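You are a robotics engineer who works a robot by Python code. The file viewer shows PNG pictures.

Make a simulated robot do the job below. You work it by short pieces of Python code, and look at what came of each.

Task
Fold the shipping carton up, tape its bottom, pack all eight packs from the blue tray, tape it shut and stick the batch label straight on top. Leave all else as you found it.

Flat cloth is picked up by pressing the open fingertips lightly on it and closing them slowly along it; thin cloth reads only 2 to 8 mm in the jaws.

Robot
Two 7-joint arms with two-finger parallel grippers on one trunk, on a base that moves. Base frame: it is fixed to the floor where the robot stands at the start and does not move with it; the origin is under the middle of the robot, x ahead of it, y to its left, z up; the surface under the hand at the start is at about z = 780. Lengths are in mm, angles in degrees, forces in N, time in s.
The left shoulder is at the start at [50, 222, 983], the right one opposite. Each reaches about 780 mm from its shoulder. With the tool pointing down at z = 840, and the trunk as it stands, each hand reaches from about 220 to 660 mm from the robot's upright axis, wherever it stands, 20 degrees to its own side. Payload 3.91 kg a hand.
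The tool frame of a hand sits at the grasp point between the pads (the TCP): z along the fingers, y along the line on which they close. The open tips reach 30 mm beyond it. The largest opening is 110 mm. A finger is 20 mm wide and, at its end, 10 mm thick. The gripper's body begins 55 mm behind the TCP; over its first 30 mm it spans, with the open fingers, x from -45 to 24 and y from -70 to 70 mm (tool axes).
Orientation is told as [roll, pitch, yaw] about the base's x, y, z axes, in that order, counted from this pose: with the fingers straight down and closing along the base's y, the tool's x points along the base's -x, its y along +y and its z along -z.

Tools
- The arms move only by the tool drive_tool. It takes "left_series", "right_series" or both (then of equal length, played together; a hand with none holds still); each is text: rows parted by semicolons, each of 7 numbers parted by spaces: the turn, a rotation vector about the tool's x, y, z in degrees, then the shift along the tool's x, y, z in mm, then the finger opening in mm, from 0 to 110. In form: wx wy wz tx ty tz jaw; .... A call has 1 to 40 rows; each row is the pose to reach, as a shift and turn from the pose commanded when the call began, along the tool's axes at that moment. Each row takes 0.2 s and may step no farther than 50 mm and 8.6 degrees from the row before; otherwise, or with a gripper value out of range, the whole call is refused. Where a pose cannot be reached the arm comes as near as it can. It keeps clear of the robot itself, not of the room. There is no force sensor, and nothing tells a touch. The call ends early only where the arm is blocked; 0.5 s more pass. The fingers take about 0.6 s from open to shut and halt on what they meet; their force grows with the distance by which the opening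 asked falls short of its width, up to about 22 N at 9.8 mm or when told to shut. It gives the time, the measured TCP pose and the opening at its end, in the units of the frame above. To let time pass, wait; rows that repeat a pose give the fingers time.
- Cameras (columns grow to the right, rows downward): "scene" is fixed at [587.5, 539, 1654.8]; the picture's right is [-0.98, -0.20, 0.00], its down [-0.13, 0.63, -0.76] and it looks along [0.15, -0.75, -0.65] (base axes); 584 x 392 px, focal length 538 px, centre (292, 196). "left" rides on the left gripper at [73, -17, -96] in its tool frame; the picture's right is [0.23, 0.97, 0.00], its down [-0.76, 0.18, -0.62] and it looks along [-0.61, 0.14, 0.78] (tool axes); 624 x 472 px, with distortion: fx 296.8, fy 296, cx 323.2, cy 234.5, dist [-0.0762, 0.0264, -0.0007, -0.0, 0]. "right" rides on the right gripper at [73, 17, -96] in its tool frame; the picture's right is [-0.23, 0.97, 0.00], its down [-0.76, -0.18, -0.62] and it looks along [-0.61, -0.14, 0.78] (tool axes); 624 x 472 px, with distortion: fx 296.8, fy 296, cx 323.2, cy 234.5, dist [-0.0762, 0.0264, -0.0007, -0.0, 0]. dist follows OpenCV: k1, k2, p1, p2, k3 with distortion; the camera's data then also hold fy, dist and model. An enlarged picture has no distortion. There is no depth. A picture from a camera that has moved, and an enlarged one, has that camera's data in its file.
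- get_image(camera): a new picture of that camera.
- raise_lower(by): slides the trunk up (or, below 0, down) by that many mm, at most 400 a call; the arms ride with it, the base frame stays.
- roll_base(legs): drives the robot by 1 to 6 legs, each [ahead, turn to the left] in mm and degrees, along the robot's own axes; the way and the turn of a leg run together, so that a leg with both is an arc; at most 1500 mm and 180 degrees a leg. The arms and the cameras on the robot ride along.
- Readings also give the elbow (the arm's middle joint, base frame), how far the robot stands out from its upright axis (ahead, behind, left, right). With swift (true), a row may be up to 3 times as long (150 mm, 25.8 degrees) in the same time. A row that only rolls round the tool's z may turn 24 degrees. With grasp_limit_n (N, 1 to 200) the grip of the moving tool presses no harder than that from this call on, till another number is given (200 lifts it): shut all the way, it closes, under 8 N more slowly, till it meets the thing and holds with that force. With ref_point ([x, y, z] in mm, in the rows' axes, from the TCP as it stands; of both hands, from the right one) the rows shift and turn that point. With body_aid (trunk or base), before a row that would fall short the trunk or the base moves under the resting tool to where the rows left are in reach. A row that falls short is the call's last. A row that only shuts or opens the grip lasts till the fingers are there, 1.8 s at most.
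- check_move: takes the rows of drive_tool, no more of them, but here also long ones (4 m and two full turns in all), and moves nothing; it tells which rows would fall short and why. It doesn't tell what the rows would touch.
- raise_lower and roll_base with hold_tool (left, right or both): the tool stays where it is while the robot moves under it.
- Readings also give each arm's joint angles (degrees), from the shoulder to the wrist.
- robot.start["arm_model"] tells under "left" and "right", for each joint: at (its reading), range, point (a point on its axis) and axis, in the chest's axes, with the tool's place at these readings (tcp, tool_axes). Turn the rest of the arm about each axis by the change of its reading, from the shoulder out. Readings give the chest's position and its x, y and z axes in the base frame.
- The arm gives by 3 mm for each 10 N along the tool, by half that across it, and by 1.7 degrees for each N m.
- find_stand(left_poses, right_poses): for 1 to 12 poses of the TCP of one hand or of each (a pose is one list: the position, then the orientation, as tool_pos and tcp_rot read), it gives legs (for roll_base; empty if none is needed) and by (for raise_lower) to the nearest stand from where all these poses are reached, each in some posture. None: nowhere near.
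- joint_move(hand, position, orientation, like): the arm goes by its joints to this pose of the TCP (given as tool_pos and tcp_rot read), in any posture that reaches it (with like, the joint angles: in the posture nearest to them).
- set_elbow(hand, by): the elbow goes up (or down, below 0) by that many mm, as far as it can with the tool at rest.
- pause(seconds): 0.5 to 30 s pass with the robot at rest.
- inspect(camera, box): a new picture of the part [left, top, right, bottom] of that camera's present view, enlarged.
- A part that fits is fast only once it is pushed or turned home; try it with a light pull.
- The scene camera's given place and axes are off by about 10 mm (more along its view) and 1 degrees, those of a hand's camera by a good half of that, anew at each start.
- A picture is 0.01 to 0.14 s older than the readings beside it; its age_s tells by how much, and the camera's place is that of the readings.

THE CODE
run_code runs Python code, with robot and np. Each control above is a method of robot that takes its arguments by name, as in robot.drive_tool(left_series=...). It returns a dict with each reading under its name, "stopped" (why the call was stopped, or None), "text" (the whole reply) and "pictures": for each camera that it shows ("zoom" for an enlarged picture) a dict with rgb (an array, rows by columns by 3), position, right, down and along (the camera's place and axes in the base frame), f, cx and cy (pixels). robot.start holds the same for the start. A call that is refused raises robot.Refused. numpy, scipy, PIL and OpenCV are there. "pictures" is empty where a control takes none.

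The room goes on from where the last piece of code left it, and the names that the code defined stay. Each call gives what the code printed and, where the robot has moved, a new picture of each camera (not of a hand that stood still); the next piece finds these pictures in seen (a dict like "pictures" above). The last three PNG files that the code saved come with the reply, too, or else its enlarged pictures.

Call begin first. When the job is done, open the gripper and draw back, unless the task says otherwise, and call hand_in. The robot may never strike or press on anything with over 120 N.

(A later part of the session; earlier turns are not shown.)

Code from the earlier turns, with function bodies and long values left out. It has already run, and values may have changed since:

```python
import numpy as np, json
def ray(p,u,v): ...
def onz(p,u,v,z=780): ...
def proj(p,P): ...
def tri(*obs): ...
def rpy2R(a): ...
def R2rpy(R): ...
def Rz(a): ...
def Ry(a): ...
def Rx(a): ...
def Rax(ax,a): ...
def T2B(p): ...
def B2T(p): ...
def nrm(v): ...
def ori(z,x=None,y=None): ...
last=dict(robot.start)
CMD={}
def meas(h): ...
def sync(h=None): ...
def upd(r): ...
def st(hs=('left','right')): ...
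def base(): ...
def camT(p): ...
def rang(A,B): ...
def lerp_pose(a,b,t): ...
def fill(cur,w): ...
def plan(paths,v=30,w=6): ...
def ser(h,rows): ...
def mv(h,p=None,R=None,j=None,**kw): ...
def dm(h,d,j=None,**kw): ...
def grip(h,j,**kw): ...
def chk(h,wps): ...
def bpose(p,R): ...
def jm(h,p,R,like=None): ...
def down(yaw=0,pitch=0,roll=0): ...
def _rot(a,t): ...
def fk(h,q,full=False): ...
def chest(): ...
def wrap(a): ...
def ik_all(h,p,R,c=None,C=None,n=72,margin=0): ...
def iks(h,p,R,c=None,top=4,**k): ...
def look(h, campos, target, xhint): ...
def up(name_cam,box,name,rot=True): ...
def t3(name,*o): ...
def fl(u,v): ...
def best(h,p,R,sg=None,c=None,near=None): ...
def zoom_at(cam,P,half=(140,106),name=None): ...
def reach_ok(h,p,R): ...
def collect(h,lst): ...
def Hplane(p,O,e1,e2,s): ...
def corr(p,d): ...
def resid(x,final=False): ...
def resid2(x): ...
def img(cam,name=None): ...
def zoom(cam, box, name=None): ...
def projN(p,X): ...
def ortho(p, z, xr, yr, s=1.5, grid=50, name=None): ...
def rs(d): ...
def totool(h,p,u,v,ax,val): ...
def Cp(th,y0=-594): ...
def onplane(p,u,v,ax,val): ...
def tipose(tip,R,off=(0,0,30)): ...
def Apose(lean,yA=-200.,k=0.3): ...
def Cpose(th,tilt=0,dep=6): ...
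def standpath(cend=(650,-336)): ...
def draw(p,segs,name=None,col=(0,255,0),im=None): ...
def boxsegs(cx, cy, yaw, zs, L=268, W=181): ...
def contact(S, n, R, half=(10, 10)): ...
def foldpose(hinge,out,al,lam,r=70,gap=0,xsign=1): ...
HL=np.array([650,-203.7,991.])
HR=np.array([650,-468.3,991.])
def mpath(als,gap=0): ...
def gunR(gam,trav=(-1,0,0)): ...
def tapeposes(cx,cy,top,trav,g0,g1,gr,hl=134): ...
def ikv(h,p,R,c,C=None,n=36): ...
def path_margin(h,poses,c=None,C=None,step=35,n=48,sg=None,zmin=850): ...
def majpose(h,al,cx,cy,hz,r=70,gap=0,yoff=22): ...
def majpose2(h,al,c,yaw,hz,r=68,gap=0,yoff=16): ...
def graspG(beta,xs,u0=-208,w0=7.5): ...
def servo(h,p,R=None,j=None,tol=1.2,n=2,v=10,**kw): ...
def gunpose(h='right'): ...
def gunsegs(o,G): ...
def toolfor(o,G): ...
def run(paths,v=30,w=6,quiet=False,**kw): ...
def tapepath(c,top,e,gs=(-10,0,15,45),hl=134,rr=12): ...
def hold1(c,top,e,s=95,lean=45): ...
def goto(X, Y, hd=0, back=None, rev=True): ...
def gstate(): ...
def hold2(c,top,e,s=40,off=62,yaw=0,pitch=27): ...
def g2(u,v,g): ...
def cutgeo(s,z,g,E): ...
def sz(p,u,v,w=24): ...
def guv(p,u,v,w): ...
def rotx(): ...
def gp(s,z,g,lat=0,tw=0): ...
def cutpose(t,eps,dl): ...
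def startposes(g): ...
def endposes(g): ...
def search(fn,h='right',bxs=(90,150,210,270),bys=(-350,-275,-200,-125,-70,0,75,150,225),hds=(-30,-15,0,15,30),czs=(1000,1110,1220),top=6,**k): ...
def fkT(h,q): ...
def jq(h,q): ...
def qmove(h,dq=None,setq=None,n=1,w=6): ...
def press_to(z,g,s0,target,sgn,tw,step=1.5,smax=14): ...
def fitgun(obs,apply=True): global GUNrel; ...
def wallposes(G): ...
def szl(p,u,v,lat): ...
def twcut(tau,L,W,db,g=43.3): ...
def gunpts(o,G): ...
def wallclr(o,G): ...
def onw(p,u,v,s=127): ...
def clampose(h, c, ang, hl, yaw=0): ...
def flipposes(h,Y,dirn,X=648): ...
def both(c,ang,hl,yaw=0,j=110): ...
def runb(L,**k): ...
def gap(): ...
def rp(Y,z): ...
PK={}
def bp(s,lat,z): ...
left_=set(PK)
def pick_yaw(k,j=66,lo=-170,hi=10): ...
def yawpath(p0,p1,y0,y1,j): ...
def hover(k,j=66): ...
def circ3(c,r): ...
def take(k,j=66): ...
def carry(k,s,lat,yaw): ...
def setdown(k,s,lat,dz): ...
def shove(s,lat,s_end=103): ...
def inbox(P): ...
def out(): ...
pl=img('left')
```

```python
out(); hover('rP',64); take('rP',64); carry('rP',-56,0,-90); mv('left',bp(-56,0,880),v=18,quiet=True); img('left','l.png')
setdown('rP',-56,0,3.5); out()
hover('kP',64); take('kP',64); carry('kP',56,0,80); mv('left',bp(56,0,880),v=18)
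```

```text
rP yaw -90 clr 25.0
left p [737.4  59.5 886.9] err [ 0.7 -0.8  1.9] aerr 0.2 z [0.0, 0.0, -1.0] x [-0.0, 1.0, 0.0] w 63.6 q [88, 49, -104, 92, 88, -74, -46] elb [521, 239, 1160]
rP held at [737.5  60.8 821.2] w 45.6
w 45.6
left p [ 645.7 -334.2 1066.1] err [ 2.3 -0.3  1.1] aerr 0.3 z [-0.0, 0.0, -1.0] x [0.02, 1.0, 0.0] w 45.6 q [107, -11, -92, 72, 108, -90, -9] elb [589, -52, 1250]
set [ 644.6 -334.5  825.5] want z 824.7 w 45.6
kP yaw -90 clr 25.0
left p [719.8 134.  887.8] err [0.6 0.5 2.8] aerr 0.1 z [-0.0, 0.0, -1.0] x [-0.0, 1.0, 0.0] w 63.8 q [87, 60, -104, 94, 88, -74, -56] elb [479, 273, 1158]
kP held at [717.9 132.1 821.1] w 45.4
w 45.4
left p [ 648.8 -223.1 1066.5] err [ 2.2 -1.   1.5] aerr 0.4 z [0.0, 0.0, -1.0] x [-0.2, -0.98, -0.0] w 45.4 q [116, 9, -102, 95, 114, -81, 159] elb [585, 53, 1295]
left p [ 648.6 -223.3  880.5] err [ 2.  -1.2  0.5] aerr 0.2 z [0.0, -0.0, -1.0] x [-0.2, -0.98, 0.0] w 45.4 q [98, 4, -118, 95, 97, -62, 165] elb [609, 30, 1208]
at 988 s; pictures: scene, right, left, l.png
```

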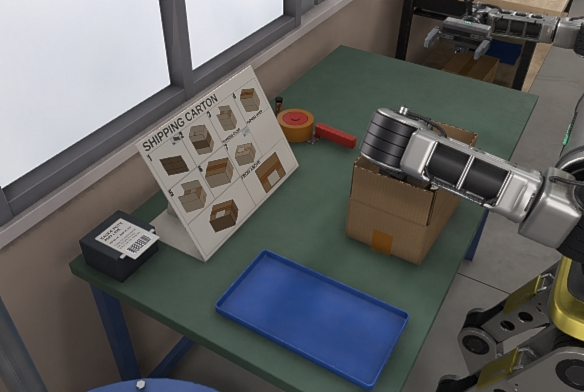

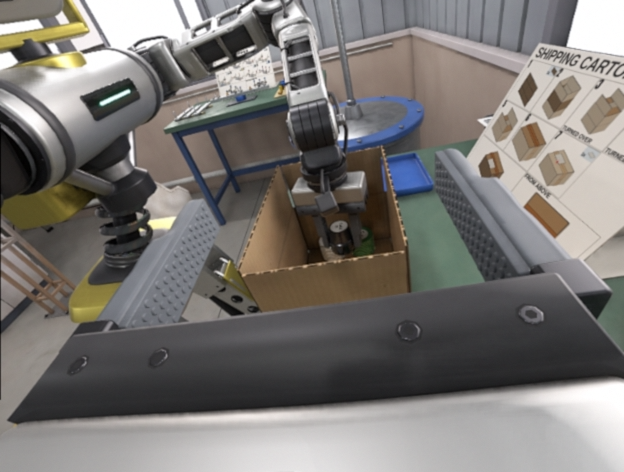

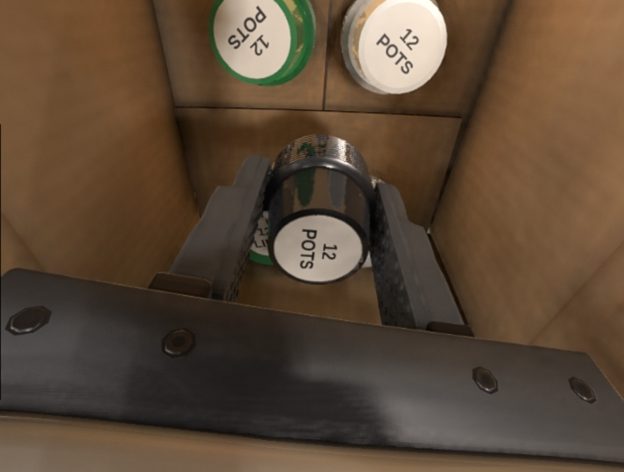

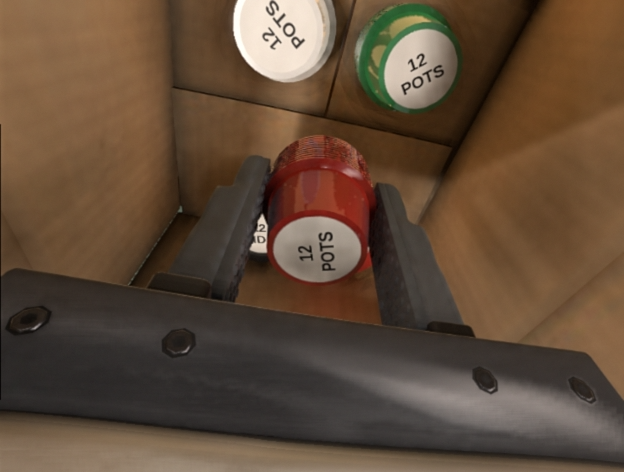

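```python
setdown('kP',55,0,3.5); out()
p,R=look('left',np.array([640,-290,1190.]),(645,-278,800),(-0.5,-1,0))
run({'left':[(p,R,100)]},v=25)
pl=zoom('left',[150,0,520,320],'z.png')
```

```text
set [ 646.  -221.7  826.7] want z 824.6 w 45.4
left p [ 645.  -269.8 1074.1] err [ 0.  -0.5  4. ] aerr 0.2 z [-0.09, -0.46, -0.88] x [-0.4, -0.8, 0.46] w 99.7 q [104, 18, -94, 99, 114, -63, 143] elb [594, 96, 1242]
at 996 s; pictures: scene, right, left, z.png
```

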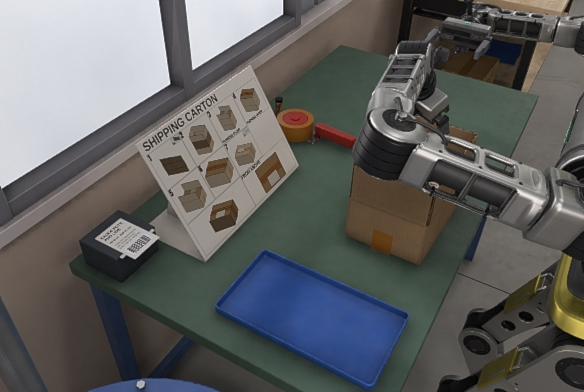

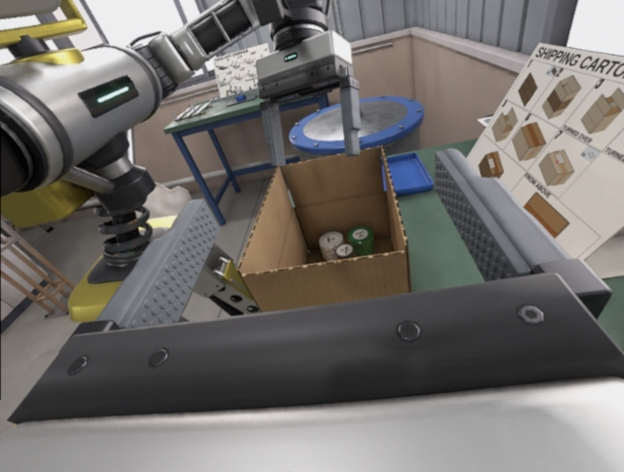

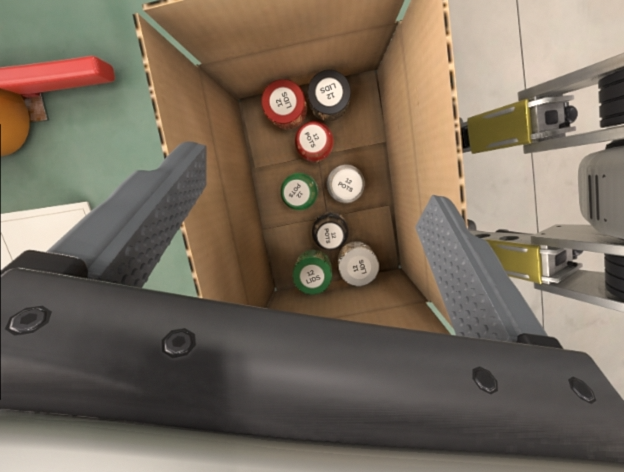

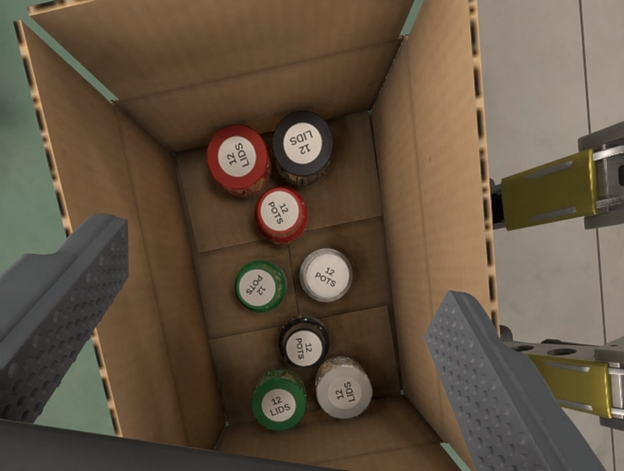

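```python
print(HL,HR)
pl0=img('left')
mv('left',np.array([640,-60,1130.]),v=30,quiet=True)
ps=zoom('scene',[330,95,500,275],'z2.png')
pr=zoom('right',[220,110,440,330],'z.png')
```

```text
[ 650.  -203.7  991. ] [ 650.  -468.3  991. ]
at 998 s; pictures: scene, right, left, z2.png, z.png
```

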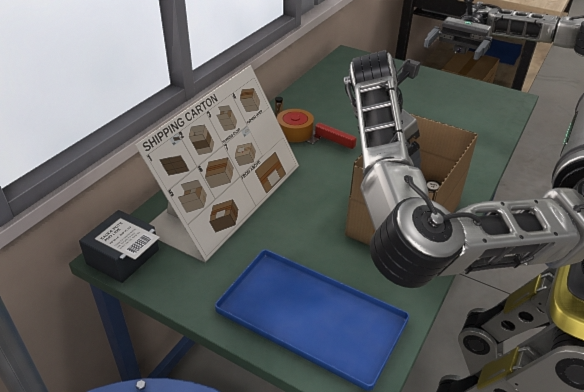

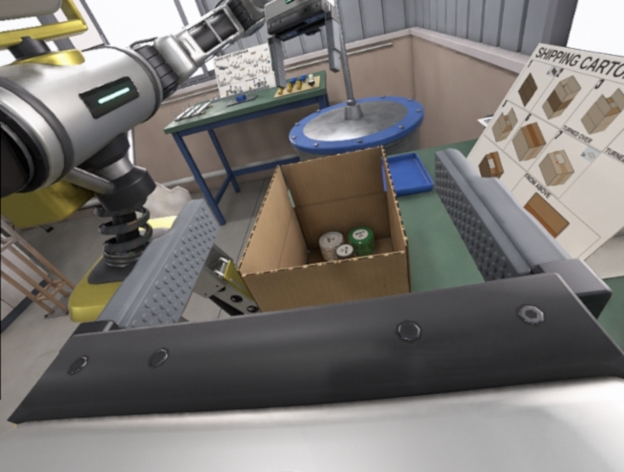

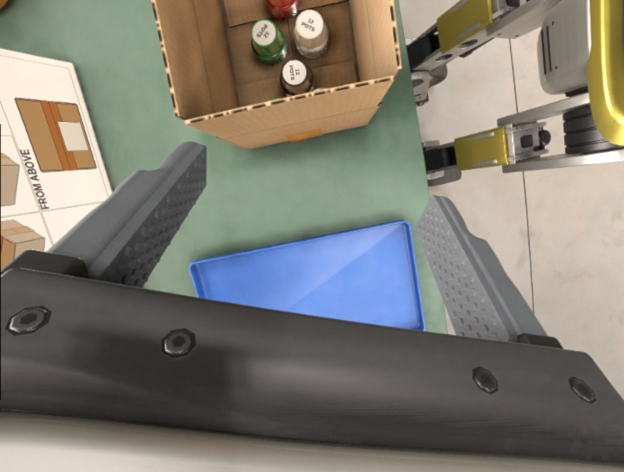

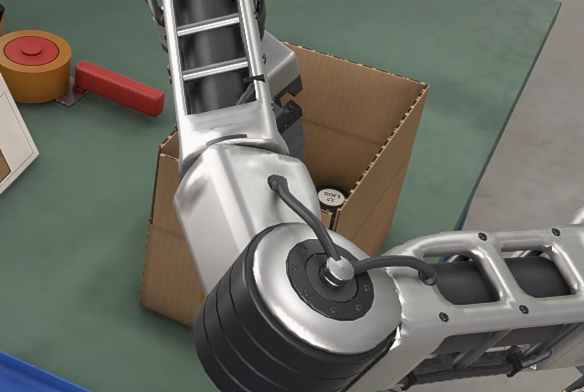

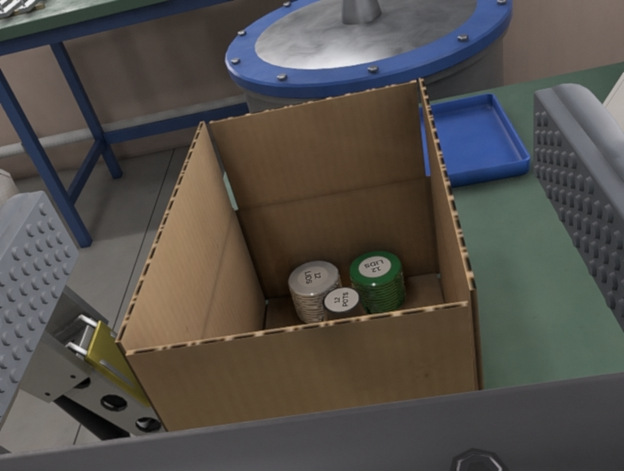

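```python
pl1=img('left')
t3('minorL top near',(pr,207,123),(pl1,394,77),(pl0,np.nan,np.nan)) if False else None
print('minorL top near',tri((pr,207,123),(pl1,394,77)))
print('minorL top far',tri((pr,420,80),(pl1,186,122),(ps,161,154)))
print('minorR top far',tri((pr,467,303),(pl0,143,9)))
print('majorN right',tri((pr,118,342),(ps,428,84)))
print('slot near L',tri((pr,236,209),(pl0,428,302)))
print('slot far L',tri((pr,429,176),(ps,150,224)))
for uv in [(238,209),(432,174)]: print(onplane(pr,*uv,1,-148))
for nm,uv in [('rim far R',(201,65)),('rim near R',(398,24)),('rim near L',(428,302))]: print(nm,onz(pl0,*uv,903))
```

```text
minorL top near (array([ 562.6, -147.5,  988.4]), [1.5, 1.5])
minorL top far (array([ 739.7, -147.8,  987.7]), [2.4, 1.1, 1.8])
minorR top far (array([ 729.3, -412.2,  988.4]), [0.6, 0.6])
majorN right (array([ 549. , -406.6,  992.3]), [0.7, 0.7])
slot near L (array([ 559.7, -145.4,  897.7]), [0.3, 0.3])
slot far L (array([ 741.2, -148. ,  897. ]), [0.3, 0.3])
[ 562.6 -148.   898.8]
[ 743.8 -148.   898.4]
rim far R [ 730. -410.  903.]
rim near R [ 551.6 -408.7  903. ]
rim near L [ 560.9 -148.1  903. ]
at 998 s; pictures: none, as the robot has not moved
```

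```python
HL=np.array([651,-147.5,900.]); HR=np.array([640.5,-410.5,900.])
st0=mpath([0],gap=18)
pL,RL,_=st0['left'][0]; pR,RR,_=st0['right'][0]
print(pL,pR)
run({'left':[(np.array([650,-40,1130.]),down(0),0),(pL+[0,20,110],RL,0)]},v=30,w=8)
o=ikv('right',pR+[0,-40,130],RR,*chest(),72); Q,M,E=o
for sg in (1,-1):
    k=np.where((Q[:,5]*sg>0)&(E[:,2]>1100))[0]; i=k[M[k].argmax()]; print(sg,M[i],np.round(Q[i]),E[i])
print(last['right_joint angles'])
chk('right',[(np.array([650,-560,1130.]),Rx(-55)@CMD['right'][1],0)]);
```

```text
[ 651.  -102.6  994.6] [ 640.5 -455.4  994.6]
left p [ 650.7  -81.8 1107.1] err [-0.3  0.8  2.5] aerr 0.4 z [0.0, -0.58, -0.82] x [0.0, 0.82, -0.58] w 0.0 q [89, 54, -70, 115, 114, -76, -29] elb [500, 253, 1176]
1 28.957750919197935 [ 133.   79. -118.  105.  -48.   86.  118.] [ 379.7 -710.  1215.7]
-1 28.957750919197935 [ 133.   79. -118.  105.  132.  -86.  -62.] [ 379.7 -710.  1215.7]
[69.9, 79.7, -73.7, 79.9, -2.9, 89.9, -94.2]
every row is in reach
at 1003 s; pictures: scene, right, left
```

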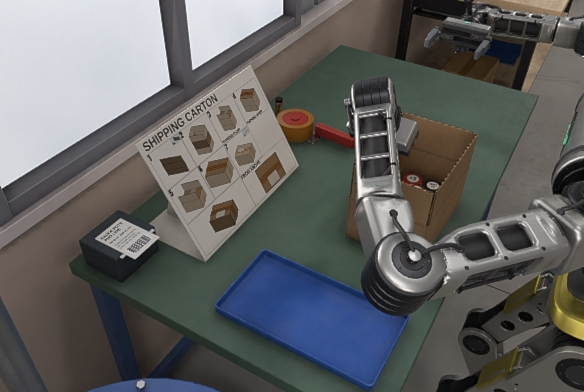

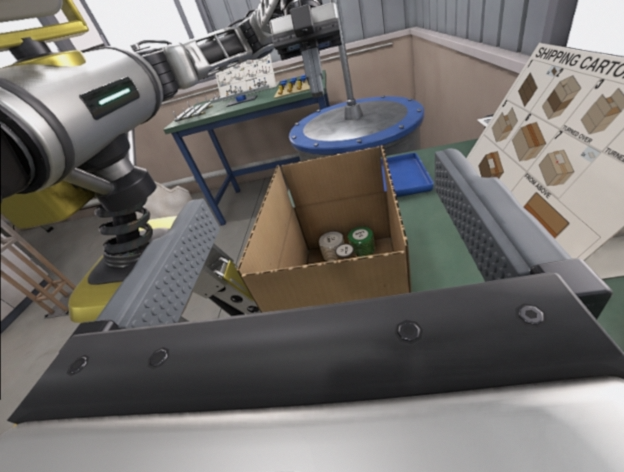

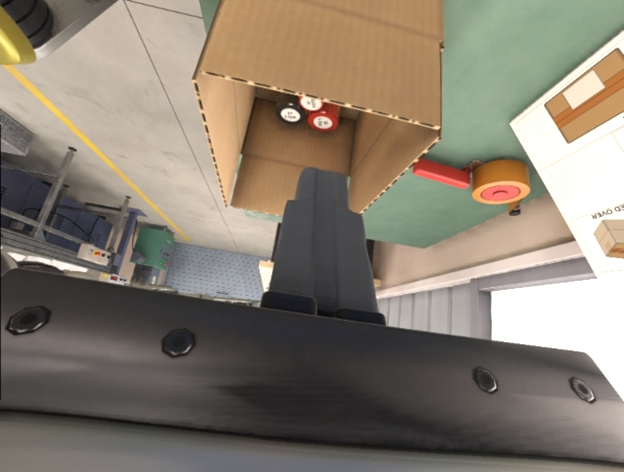

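```python
grip('right',0,quiet=True)
jm('right',pR+[0,-60,140],RR,like=[120,75,-100,105,125,-86,-50])
P_=mpath([0,15,30,45,60,75,90,105,122])
ok=all('every row' in chk(h,st0[h]+P_[h])['text'] for h in ('left','right'))
if ok: run(st0,v=20)
zoom('scene',[300,50,520,280],'z2.png')
```

```text
right p [ 639.8 -515.7 1134.8] err [-0.7 -0.3  0.2] aerr 0.1 z [-0.0, 0.57, -0.82] x [0.0, -0.82, -0.57] w 0.1 q [91, 80, -68, 102, 127, -96, -59] elb [386, -711, 1178]
every row is in reach
every row is in reach
left p [ 650.6 -103.5  994.9] err [-0.4 -0.9  0.3] aerr 0.2 z [0.0, -0.58, -0.82] x [0.0, 0.82, -0.58] w 0.0 q [76, 53, -78, 117, 100, -63, -31] elb [502, 253, 1132]
right p [ 640.8 -456.3  993.6] err [ 0.3 -0.9 -1. ] aerr 0.1 z [-0.0, 0.57, -0.82] x [0.0, -0.82, -0.57] w 0.1 q [74, 80, -76, 114, 117, -70, -62] elb [390, -710, 1154]
at 1011 s; pictures: scene, right, left, z2.png
```

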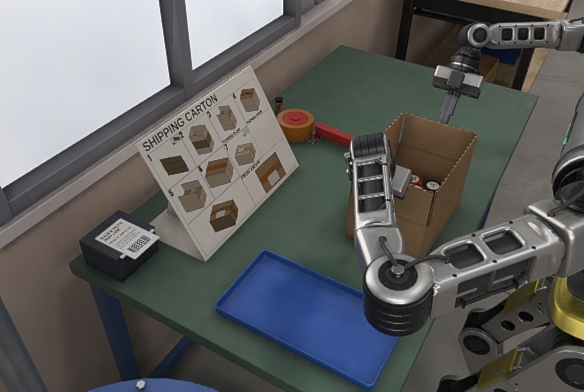

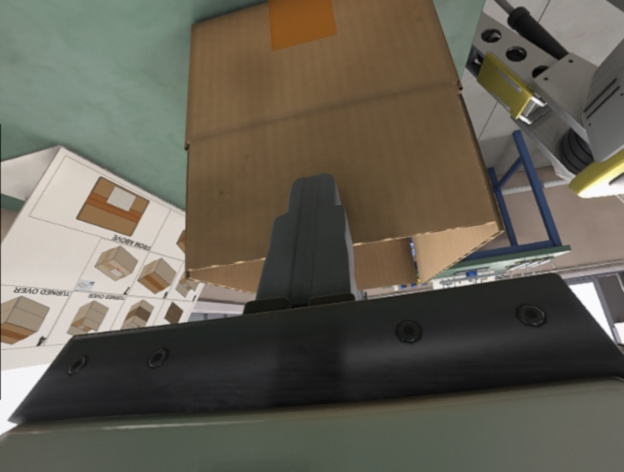

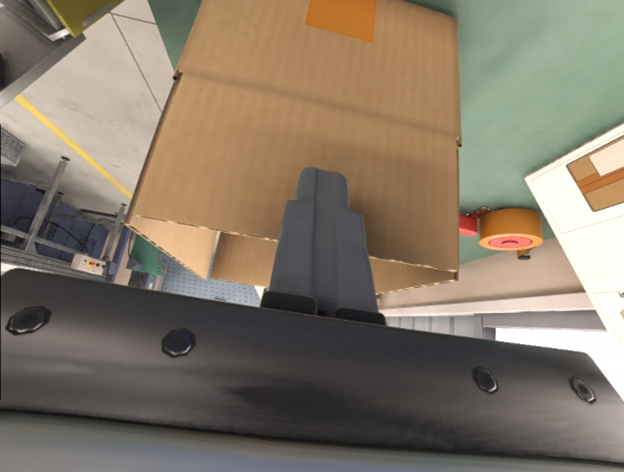

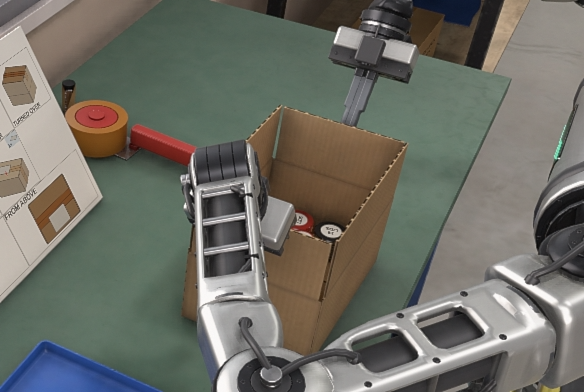

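```python
run(mpath([0,15,30,45,60,75]),v=7,w=3)
zoom('scene',[300,50,520,280],'z2.png')
```

```text
left p [ 651.9 -206.8  951.3] err [ 0.9 -0.9  2.7] aerr 0.1 z [0.0, -0.29, -0.96] x [0.0, 0.96, -0.29] w 0.0 q [84, 24, -90, 107, 86, -72, -9] elb [590, 132, 1138]
right p [ 640.8 -352.1  949.9] err [ 0.3 -0.   1.3] aerr 0.1 z [-0.0, 0.29, -0.96] x [-0.0, -0.96, -0.29] w 0.1 q [81, 57, -87, 120, 91, -73, -27] elb [494, -658, 1140]
at 1015 s; pictures: scene, right, left, z2.png
```

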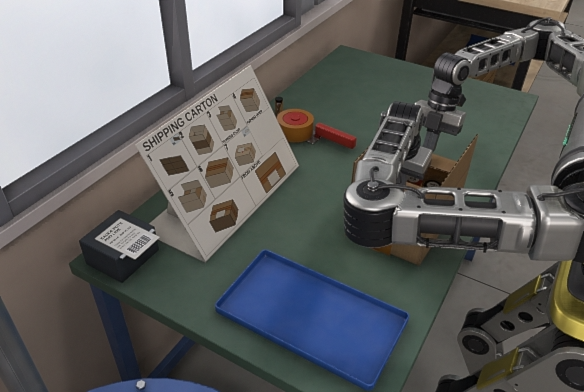

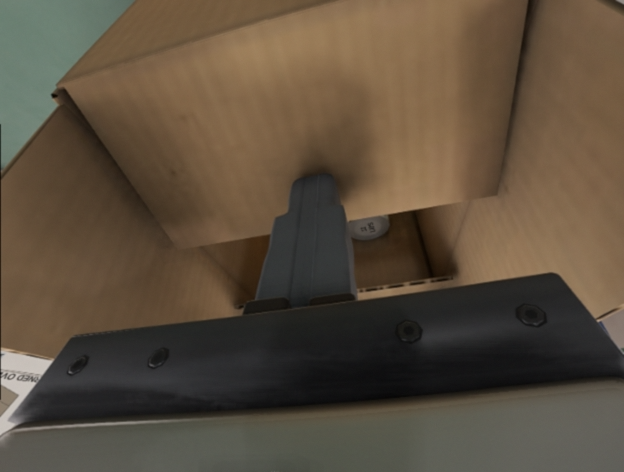

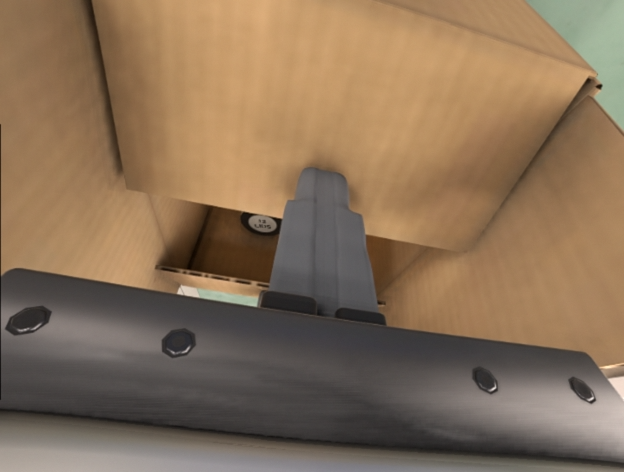

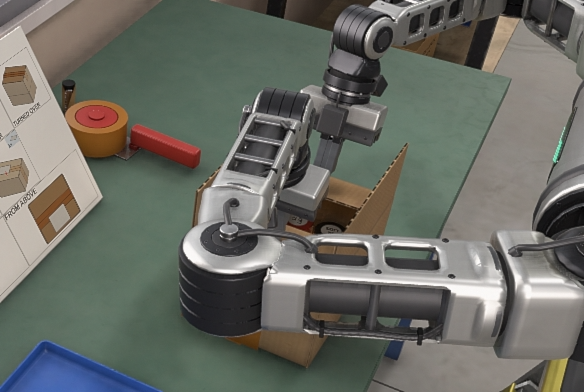

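```python
run(mpath([90,105,121]),v=6,w=3)
upd(robot.pause(seconds=2))
run({h:[(CMD[h][0]+[0,0,60],None,0),(CMD[h][0]+[0,30*(1 if h=='left' else -1),170],None,0)] for h in ('left','right')},v=12)
pl=img('left'); pr=img('right')
```

```text
left p [ 651.4 -209.5  904.9] err [ 0.4 -2.1  4.6] aerr 0.4 z [0.0, -0.14, -0.99] x [-0.0, 0.99, -0.14] w 0.0 q [82, 18, -95, 101, 82, -76, -7] elb [597, 100, 1126]
right p [ 639.6 -350.1  901.8] err [-0.9  0.6  1.5] aerr 0.2 z [0.0, 0.14, -0.99] x [-0.0, -0.99, -0.14] w 0.1 q [78, 50, -92, 118, 81, -76, -21] elb [520, -636, 1129]
left p [ 649.7 -176.6 1072.9] err [-1.3  0.8  2.6] aerr 0.3 z [0.0, -0.14, -0.99] x [-0.0, 0.99, -0.14] w 0.0 q [97, 24, -82, 105, 100, -91, -8] elb [590, 128, 1213]
right p [ 638.1 -381.8 1070.5] err [-2.4 -1.1  0.2] aerr 0.2 z [-0.0, 0.14, -0.99] x [-0.0, -0.99, -0.14] w 0.1 q [94, 56, -78, 119, 103, -95, -24] elb [503, -655, 1196]
at 1023 s; pictures: scene, right, left
```

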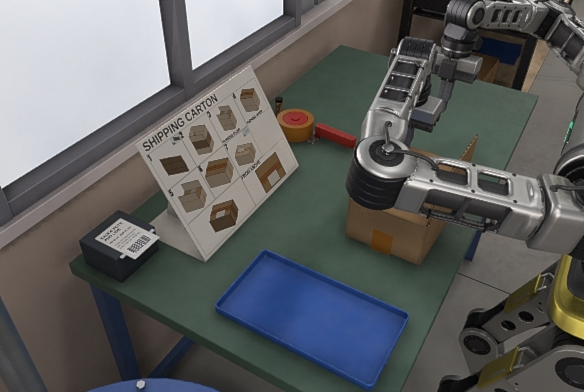

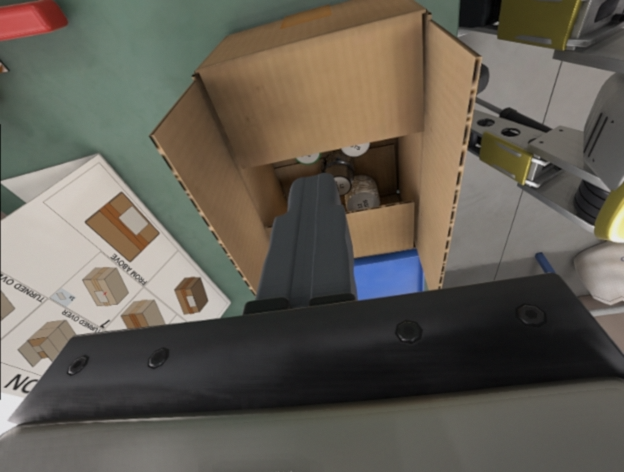

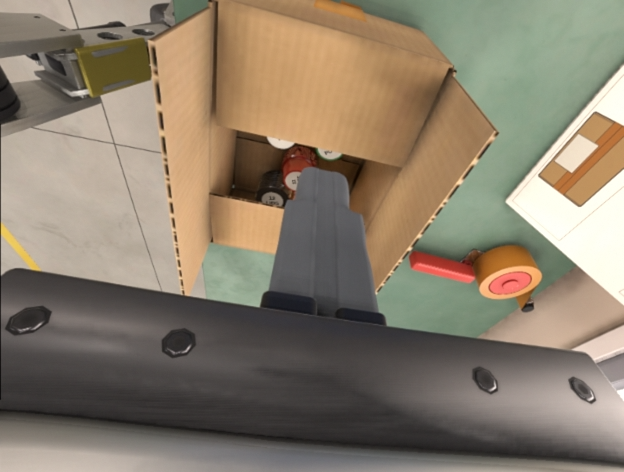

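```python
print('L tip near',tri((pl,216,125),(pr,415,202)))
print('L tip far',tri((pl,401,167),(pr,262,227)) )
print('R tip near',tri((pl,210,194),(pr,423,131)))
print('L tip far by X',onplane(pl,401,167,0,736),'R tip far by X',onplane(pr,240,169,0,729))
print('majN left',onz(pl,149,40,992),'majF left',onz(pl,497,132,992),'majN right',onz(pr,481,57,992),'majF right',onz(pr,150,136,992))
print('rim NL',onz(pl,213,3,901),'FL',onz(pl,454,70,901),'NR',onz(pr,428,12,901),'FR',onz(pr,196,74,901))
```

```text
L tip near (array([ 562. , -238.1,  908.1]), [0.3, 0.3])
L tip far (array([ 738.4, -240.2,  905.1]), [2.3, 2.3])
R tip near (array([ 553.4, -321.9,  906.5]), [0.4, 0.4])
L tip far by X [ 736.  -239.6  905. ] R tip far by X [ 729.  -325.8  911.4]
majN left [ 555.7 -152.   992. ] majF left [ 743.2 -152.8  992. ] majN right [ 546.7 -407.6  992. ] majF right [ 734.9 -408.5  992. ]
rim NL [ 558.7 -149.2  901. ] FL [ 741.2 -148.5  901. ] NR [ 548.8 -412.7  901. ] FR [ 730.5 -413.1  901. ]
at 1023 s; pictures: none, as the robot has not moved
```

```python
HL=np.array([650,-149,900.]); HR=np.array([640,-412,900.])
run(mpath([90],gap=30),v=20,quiet=True)
run(mpath([100,115,127]),v=6,w=3)
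upd(robot.pause(seconds=3))
run({h:[(CMD[h][0]+[0,0,60],None,0),(CMD[h][0]+[0,30*(1 if h=='left' else -1),177],None,0)] for h in ('left','right')},v=12,quiet=True)
pl=img('left'); pr=img('right')
```

```text
left p [ 651.1 -206.4  897.5] err [ 1.1 -0.6  3.1] aerr 0.3 z [0.01, -0.14, -0.99] x [-0.0, 0.99, -0.14] w 0.0 q [80, 18, -96, 101, 80, -76, -7] elb [598, 101, 1118]
right p [ 641.6 -354.9  895.9] err [1.6 0.2 1.5] aerr 0.2 z [-0.0, 0.14, -0.99] x [0.0, -0.99, -0.14] w 0.1 q [76, 51, -91, 117, 79, -76, -23] elb [514, -637, 1122]
at 1034 s; pictures: scene, right
```

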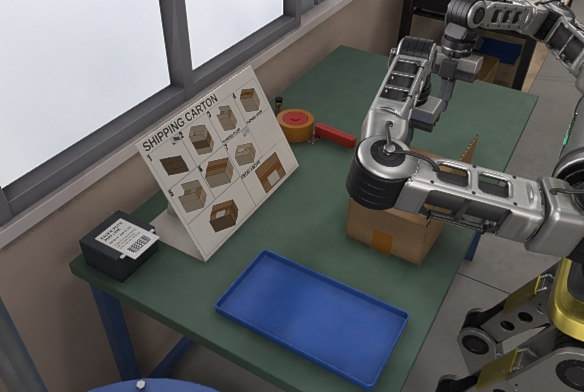

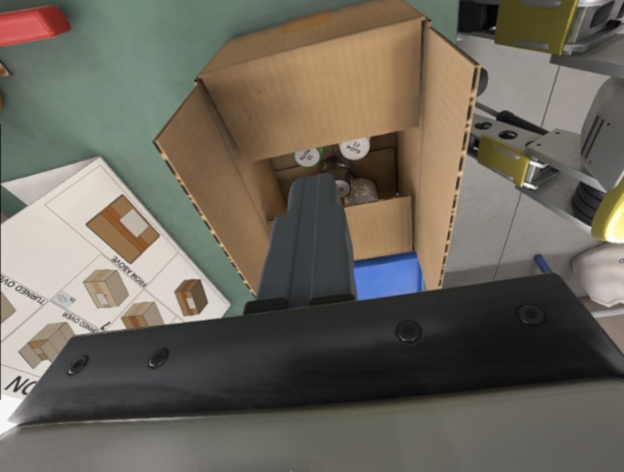

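```python
print('L tip near',onplane(pr,411,197,0,562),'R tip near',onplane(pr,420,126,0,553))
CB2=(645,-280.5); YW=-2.3; HZ=902
def majp(als,gap=0): return {h:[majpose2(h,a,CB2,YW,HZ,gap=gap) for a in als] for h in ('left','right')}
S0=majp([0],gap=16)
pre={h:[(S0[h][0][0]+[0,0,85],S0[h][0][1],0)]+S0[h] for h in S0}
P_=majp([0,15,30,45,60,75,90])
print([x[0] for x in pre['left']],[x[0] for x in pre['right']],P_['left'][-1][0],P_['right'][-1][0])
ok=all('every row' in chk(h,pre[h])['text'] for h in ('left','right'))
if ok:
    run(pre,v=18)
    r=robot.check_move(**{h+'_series':ser(h,[fill((CMD[h][0],CMD[h][1],0),w_) for w_ in P_[h]]) for h in P_}); print(r['text'])
zoom('scene',[300,50,520,280],'z2.png')
```

```text
L tip near [ 562.  -238.4  891.5] R tip near [ 553.  -327.2  895.7]
[array([ 770.3, -255.8, 1080.8]), array([ 770.3, -255.8,  995.8])] [array([ 522.6, -305.6, 1081.2]), array([ 522.6, -305.6,  996.2])] [ 668.6 -251.4  935.2] [ 621.4 -309.6  935.2]
every row is in reach
right hand would fall short: row 1, 2 (row 1: joint 4 at its end (1 is at the shoulder); short by 26.0 mm and 4.0 degrees; the last pose is in reach with the trunk moved by -150.0 mm; with body_aid the robot looks for a place from which the rows are in reach)
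at 1034 s; pictures: scene, z2.png
```

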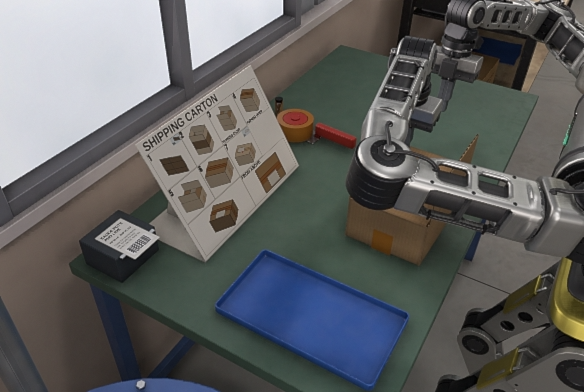

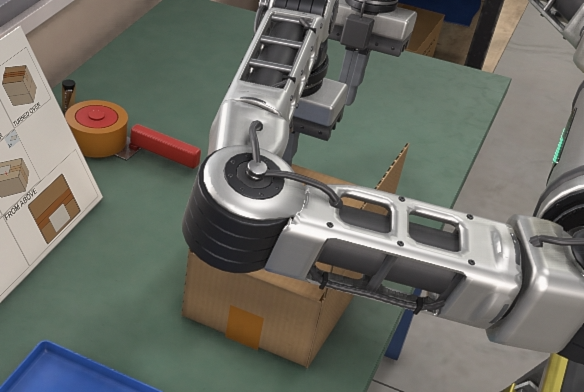

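```python
r=upd(robot.roll_base(legs=[[-20,0],[0,-12]])); sync(); base()
ok=all(['every row' in chk(h,pre[h]+P_[h])['text'] for h in ('left','right')])
if ok:
    run(pre,v=18)
    r=robot.check_move(**{h+'_series':ser(h,[fill((CMD[h][0],CMD[h][1],0),w_) for w_ in P_[h]]) for h in P_}); print(r['text'])
zoom('scene',[300,50,520,280],'z2.png')
```

```text
base T [ 245.5 -199. ] hd -11.4 chest [ 244.6 -199.5 1168.5] trunk [-410.0, 72.0] out [441.0, 293.0, 382.0, 523.0] t 1035.7
every row is in reach
every row is in reach
left p [ 769.1 -257.5  993.9] err [-1.3 -1.7 -1.9] aerr 0.4 z [-0.25, -0.44, -0.86] x [-0.08, 0.89, -0.44] w 0.0 q [82, 23, -77, 67, 107, -83, -35] elb [631, 47, 1132]
right p [ 522.4 -306.   997. ] err [-0.2 -0.5  0.8] aerr 0.3 z [0.15, 0.46, -0.87] x [0.04, -0.89, -0.46] w 0.1 q [80, 47, -81, 138, 82, -67, -10] elb [418, -670, 1137]
every row is in reach
at 1039 s; pictures: scene, right, left, z2.png
```

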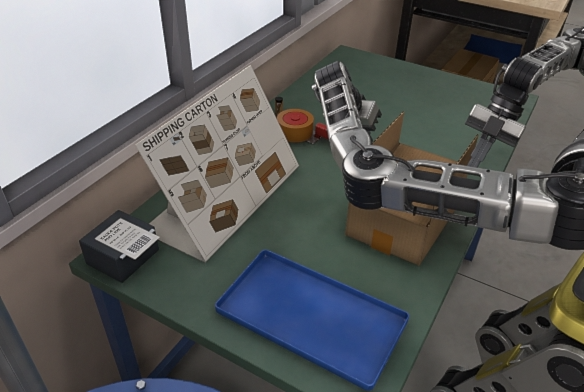

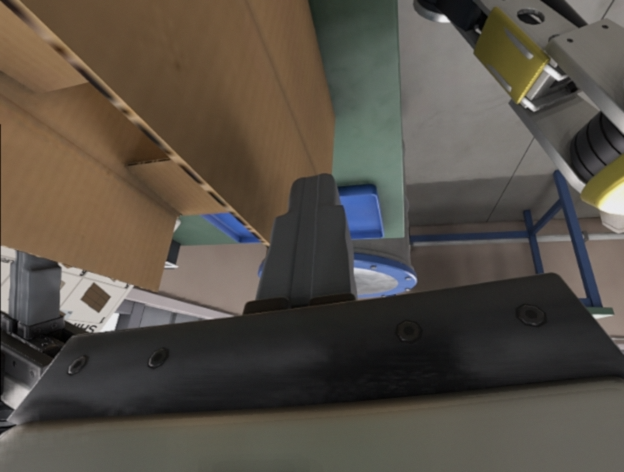

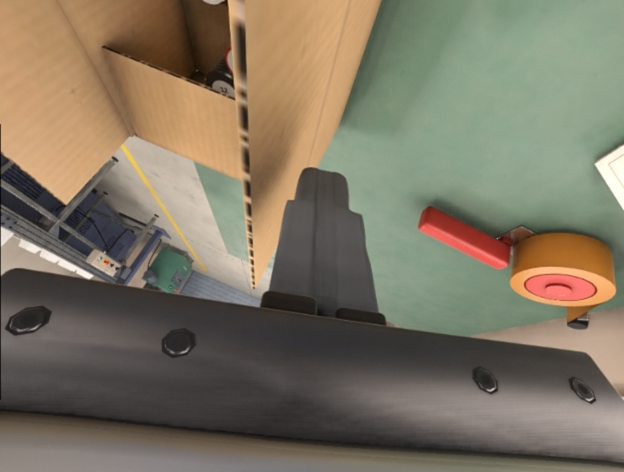

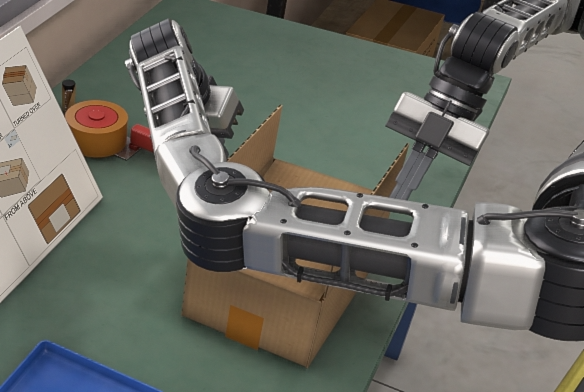

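```python
run(majp([0,15,30,45,60,72,80]),v=6,w=3)
zoom('scene',[320,90,500,280],'z2.png')
```

```text
left p [ 670.5 -251.2  949.4] err [-0.9  0.3  2.1] aerr 0.4 z [-0.08, -0.47, -0.88] x [0.0, 0.88, -0.47] w 0.0 q [77, 36, -83, 104, 91, -65, -15] elb [612, 117, 1112]
right p [ 619.  -307.9  949.8] err [0.2 1.6 2.4] aerr 0.3 z [0.08, 0.47, -0.88] x [-0.0, -0.88, -0.47] w 0.1 q [76, 39, -83, 112, 90, -66, -29] elb [450, -641, 1108]
at 1045 s; pictures: scene, right, left, z2.png
```

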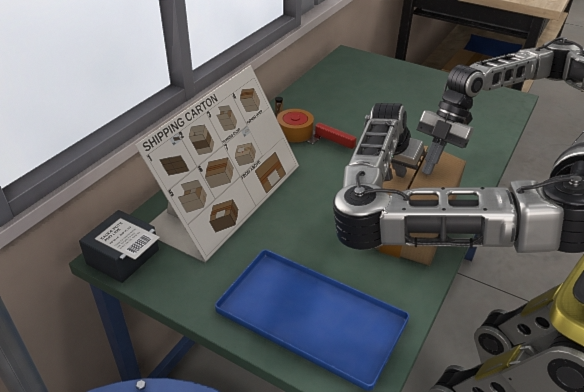

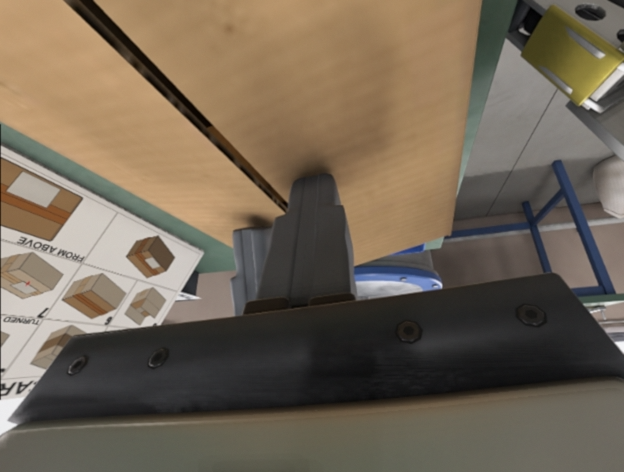

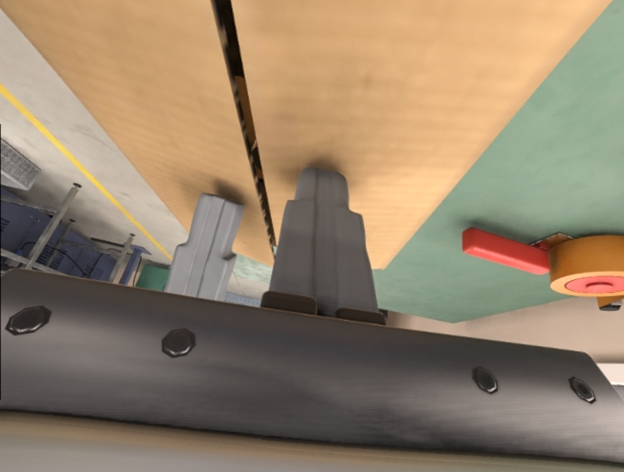

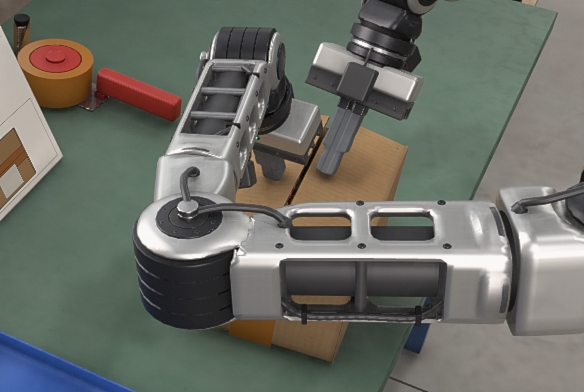

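```python
for a in (85,88,90,92):
    run(majp([a]),v=3,w=3,quiet=True); print(a,[ (meas(h)[0][2],round(meas(h)[0][2]-CMD[h][0][2],1)) for h in ('left','right')])
zoom('left',[150,0,450,280],'z.png')
```

```text
85 [(np.float64(942.9), np.float64(2.1)), (np.float64(943.1), np.float64(2.3))]
88 [(np.float64(938.7), np.float64(1.5)), (np.float64(940.0), np.float64(2.8))]
90 [(np.float64(937.3), np.float64(2.1)), (np.float64(938.7), np.float64(3.5))]
92 [(np.float64(936.4), np.float64(3.3)), (np.float64(934.6), np.float64(1.5))]
at 1047 s; pictures: scene, right, left, z.png
```

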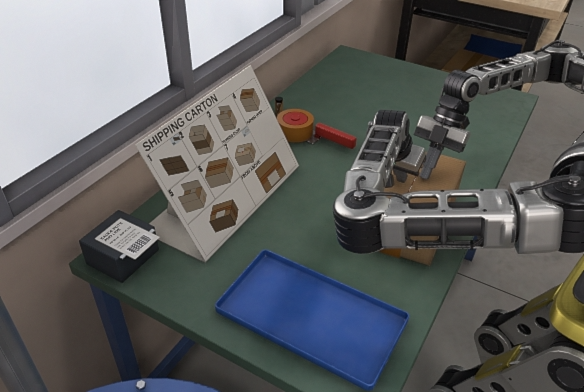

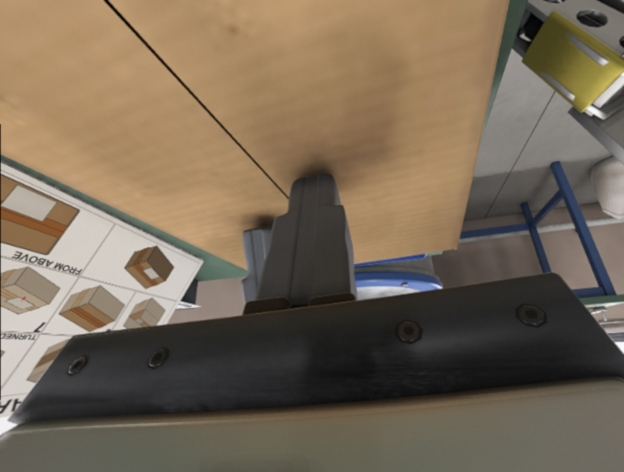

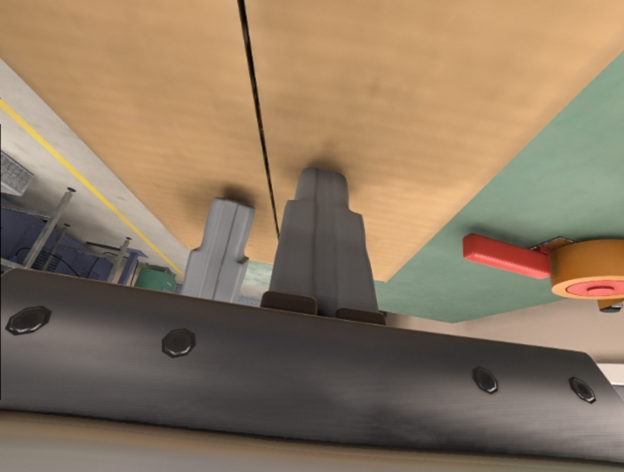

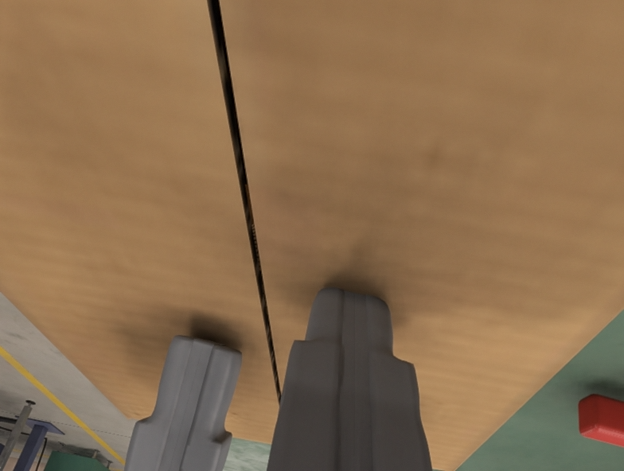

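```python
for a in (94,96):
    run(majp([a]),v=3,w=3,quiet=True); e=[meas(h)[0][2]-CMD[h][0][2] for h in ('left','right')]; print(a,[meas(h)[0][2] for h in ('left','right')],e)
    if min(e)>4: break
upd(robot.pause(seconds=30)); st()
```

```text
94 [np.float64(936.2), np.float64(936.1)] [np.float64(5.127852450014302), np.float64(5.027852450014279)]
left p [ 666.2 -250.8  936.2] err [-2.   0.5  5.1] aerr 0.6 z [-0.06, -0.47, -0.88] x [0.01, 0.88, -0.47] w 0.0 q [76, 37, -84, 106, 87, -63, -14] elb [607, 118, 1106]
right p [ 621.6 -307.7  936.1] err [-0.2  1.9  5. ] aerr 0.3 z [0.06, 0.47, -0.88] x [-0.01, -0.88, -0.47] w 0.1 q [75, 38, -84, 110, 89, -65, -31] elb [452, -639, 1102]
at 1078 s; pictures: scene
```

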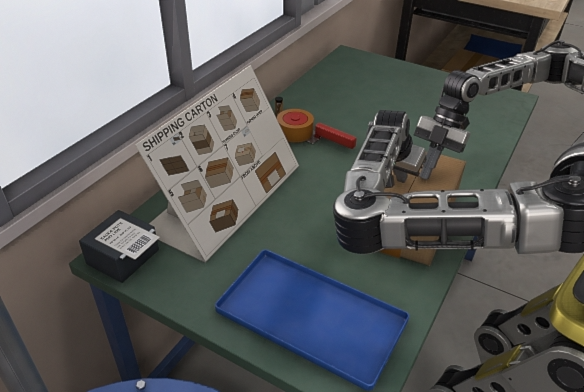

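```python
upd(robot.pause(seconds=30))
run({h:[(CMD[h][0]+[0,0,50],None,0),(CMD[h][0]+[0,90*(1 if h=='left' else -1),170],None,0)] for h in ('left','right')},v=10)
run({'left':[(np.array([640,100,1130.]),None,0)]},v=30)
ps=zoom('scene',[330,120,500,280],'z2.png')
```

```text
left p [ 667.9 -161.  1100.5] err [-0.4  0.4 -0.6] aerr 0.1 z [-0.07, -0.47, -0.88] x [0.01, 0.88, -0.47] w 0.0 q [90, 51, -70, 111, 109, -83, -18] elb [579, 184, 1174]
right p [ 622.  -400.7 1101.1] err [ 0.2 -1.   0. ] aerr 0.2 z [0.06, 0.47, -0.88] x [-0.01, -0.88, -0.47] w 0.1 q [89, 49, -69, 107, 111, -86, -38] elb [413, -677, 1171]
left p [ 638.1  100.8 1128.3] err [-1.9  0.8 -1.7] aerr 0.2 z [-0.06, -0.47, -0.88] x [0.01, 0.88, -0.47] w 0.0 q [84, 91, -59, 106, 124, -102, -55] elb [412, 298, 1175]
at 1115 s; pictures: scene, right, left, z2.png
```

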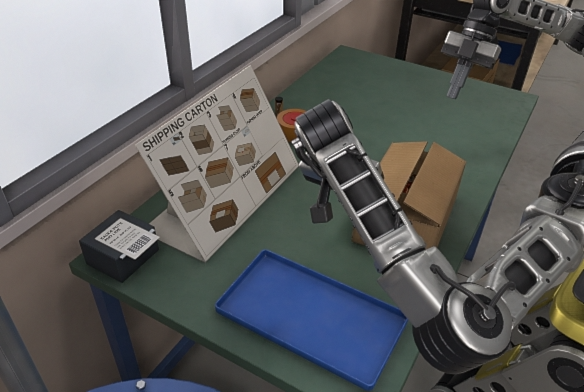

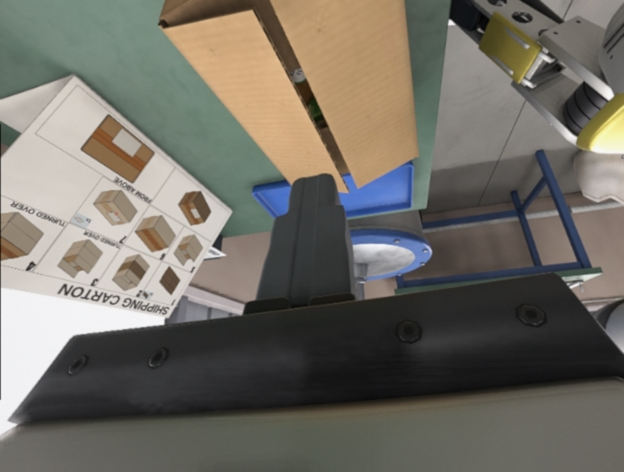

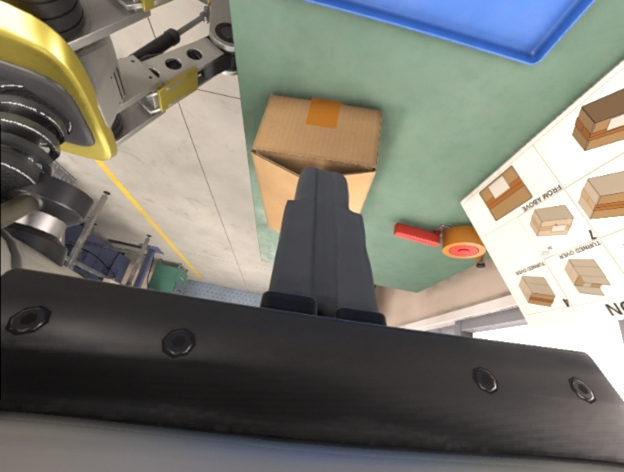

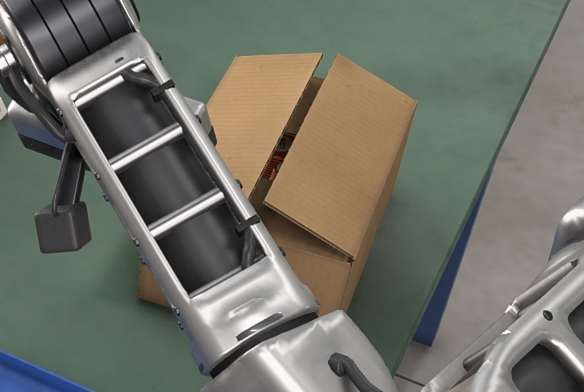

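```python
pl=img('left'); pr=img('right')
print('NL rim',tri((pl,251,152),(ps,353,260)),'FL',onz(pl,376,170,902),'NL bot',onz(pl,271,95,780),'FL bot',onz(pl,382,109,780))
print('FR rim',tri((pr,160,26),(ps,236,56)),'NR',onz(ps,417,102,903))
cB=(645.0,-280.5); eB=Rz(-2.3)@np.array([0,1.,0]); top=905; TW=2.0
def P(s,z,g,tw=0): return gp(s,z,g,0,tw)
pathA=[P(-200,-45,-60,TW),P(-143,-45,-60,TW),P(-143,0,-60,TW),P(-134,14,-40),P(-122,12,-20),P(-100,12,0),P(-60,12,9)]
pathB=[P(0,12,9),P(60,12,9),P(125,12,9),P(138,22,30),P(145,15,52),P(152,6,75,TW),P(142,-42,75,TW),P(165,-60,52,TW)]
for nm,pp in (('A',pathA),('B',pathB),('AB',pathA+pathB)):
    for sg in (1,-1):
        print(nm,sg,search(pp,bxs=(90,150,210,260),bys=(-275,-200,-135,-70,0,75),hds=(-15,0,15,30),czs=(950,1056,1160),top=5,sg=sg,zmin=860))
```

```text
NL rim (array([ 537.1, -160.7,  903.1]), [1.8, 1.8]) FL [ 721.5 -138.   902. ] NL bot [ 536.9 -163.5  780. ] FL bot [ 720.  -135.2  780. ]
FR rim (array([ 745.7, -398.2,  900.8]), [0.6, 0.6]) NR [ 559.1 -414.9  903. ]
A 1 [(39, 90, -135, -15, 950, 1), (39, 90, -200, -15, 1056, 1), (37, 150, -135, -15, 950, 1), (37, 90, -135, 0, 1056, 1), (37, 90, -135, -15, 1056, 1)]
A -1 [(26, 210, -275, -15, 950, -1), (26, 90, -275, 0, 950, -1), (24, 150, -275, -15, 950, -1), (22, 150, -275, 0, 950, -1), (22, 90, -275, -15, 950, -1)]
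B 1 [(13, 150, 75, 0, 950, 1), (13, 90, 75, 0, 950, 1), (13, 90, 0, 15, 950, 1), (11, 90, 75, 15, 950, 1), (11, 90, 75, 0, 1160, 1)]
B -1 [(13, 150, 75, 0, 950, -1), (13, 90, 75, 0, 950, -1), (13, 90, 0, 15, 950, -1), (11, 90, 75, 15, 950, -1), (11, 90, 75, 0, 1160, -1)]
AB 1 [(5, 90, -70, 15, 950, 1), (5, 90, -135, 30, 1160, 1), (4, 90, -70, 15, 1056, 1), (3, 150, -70, 15, 1056, 1), (2, 210, 0, 0, 950, 1)]
AB -1 [(0, 90, -70, 30, 1056, -1)]
at 1115 s; pictures: none, as the robot has not moved
```

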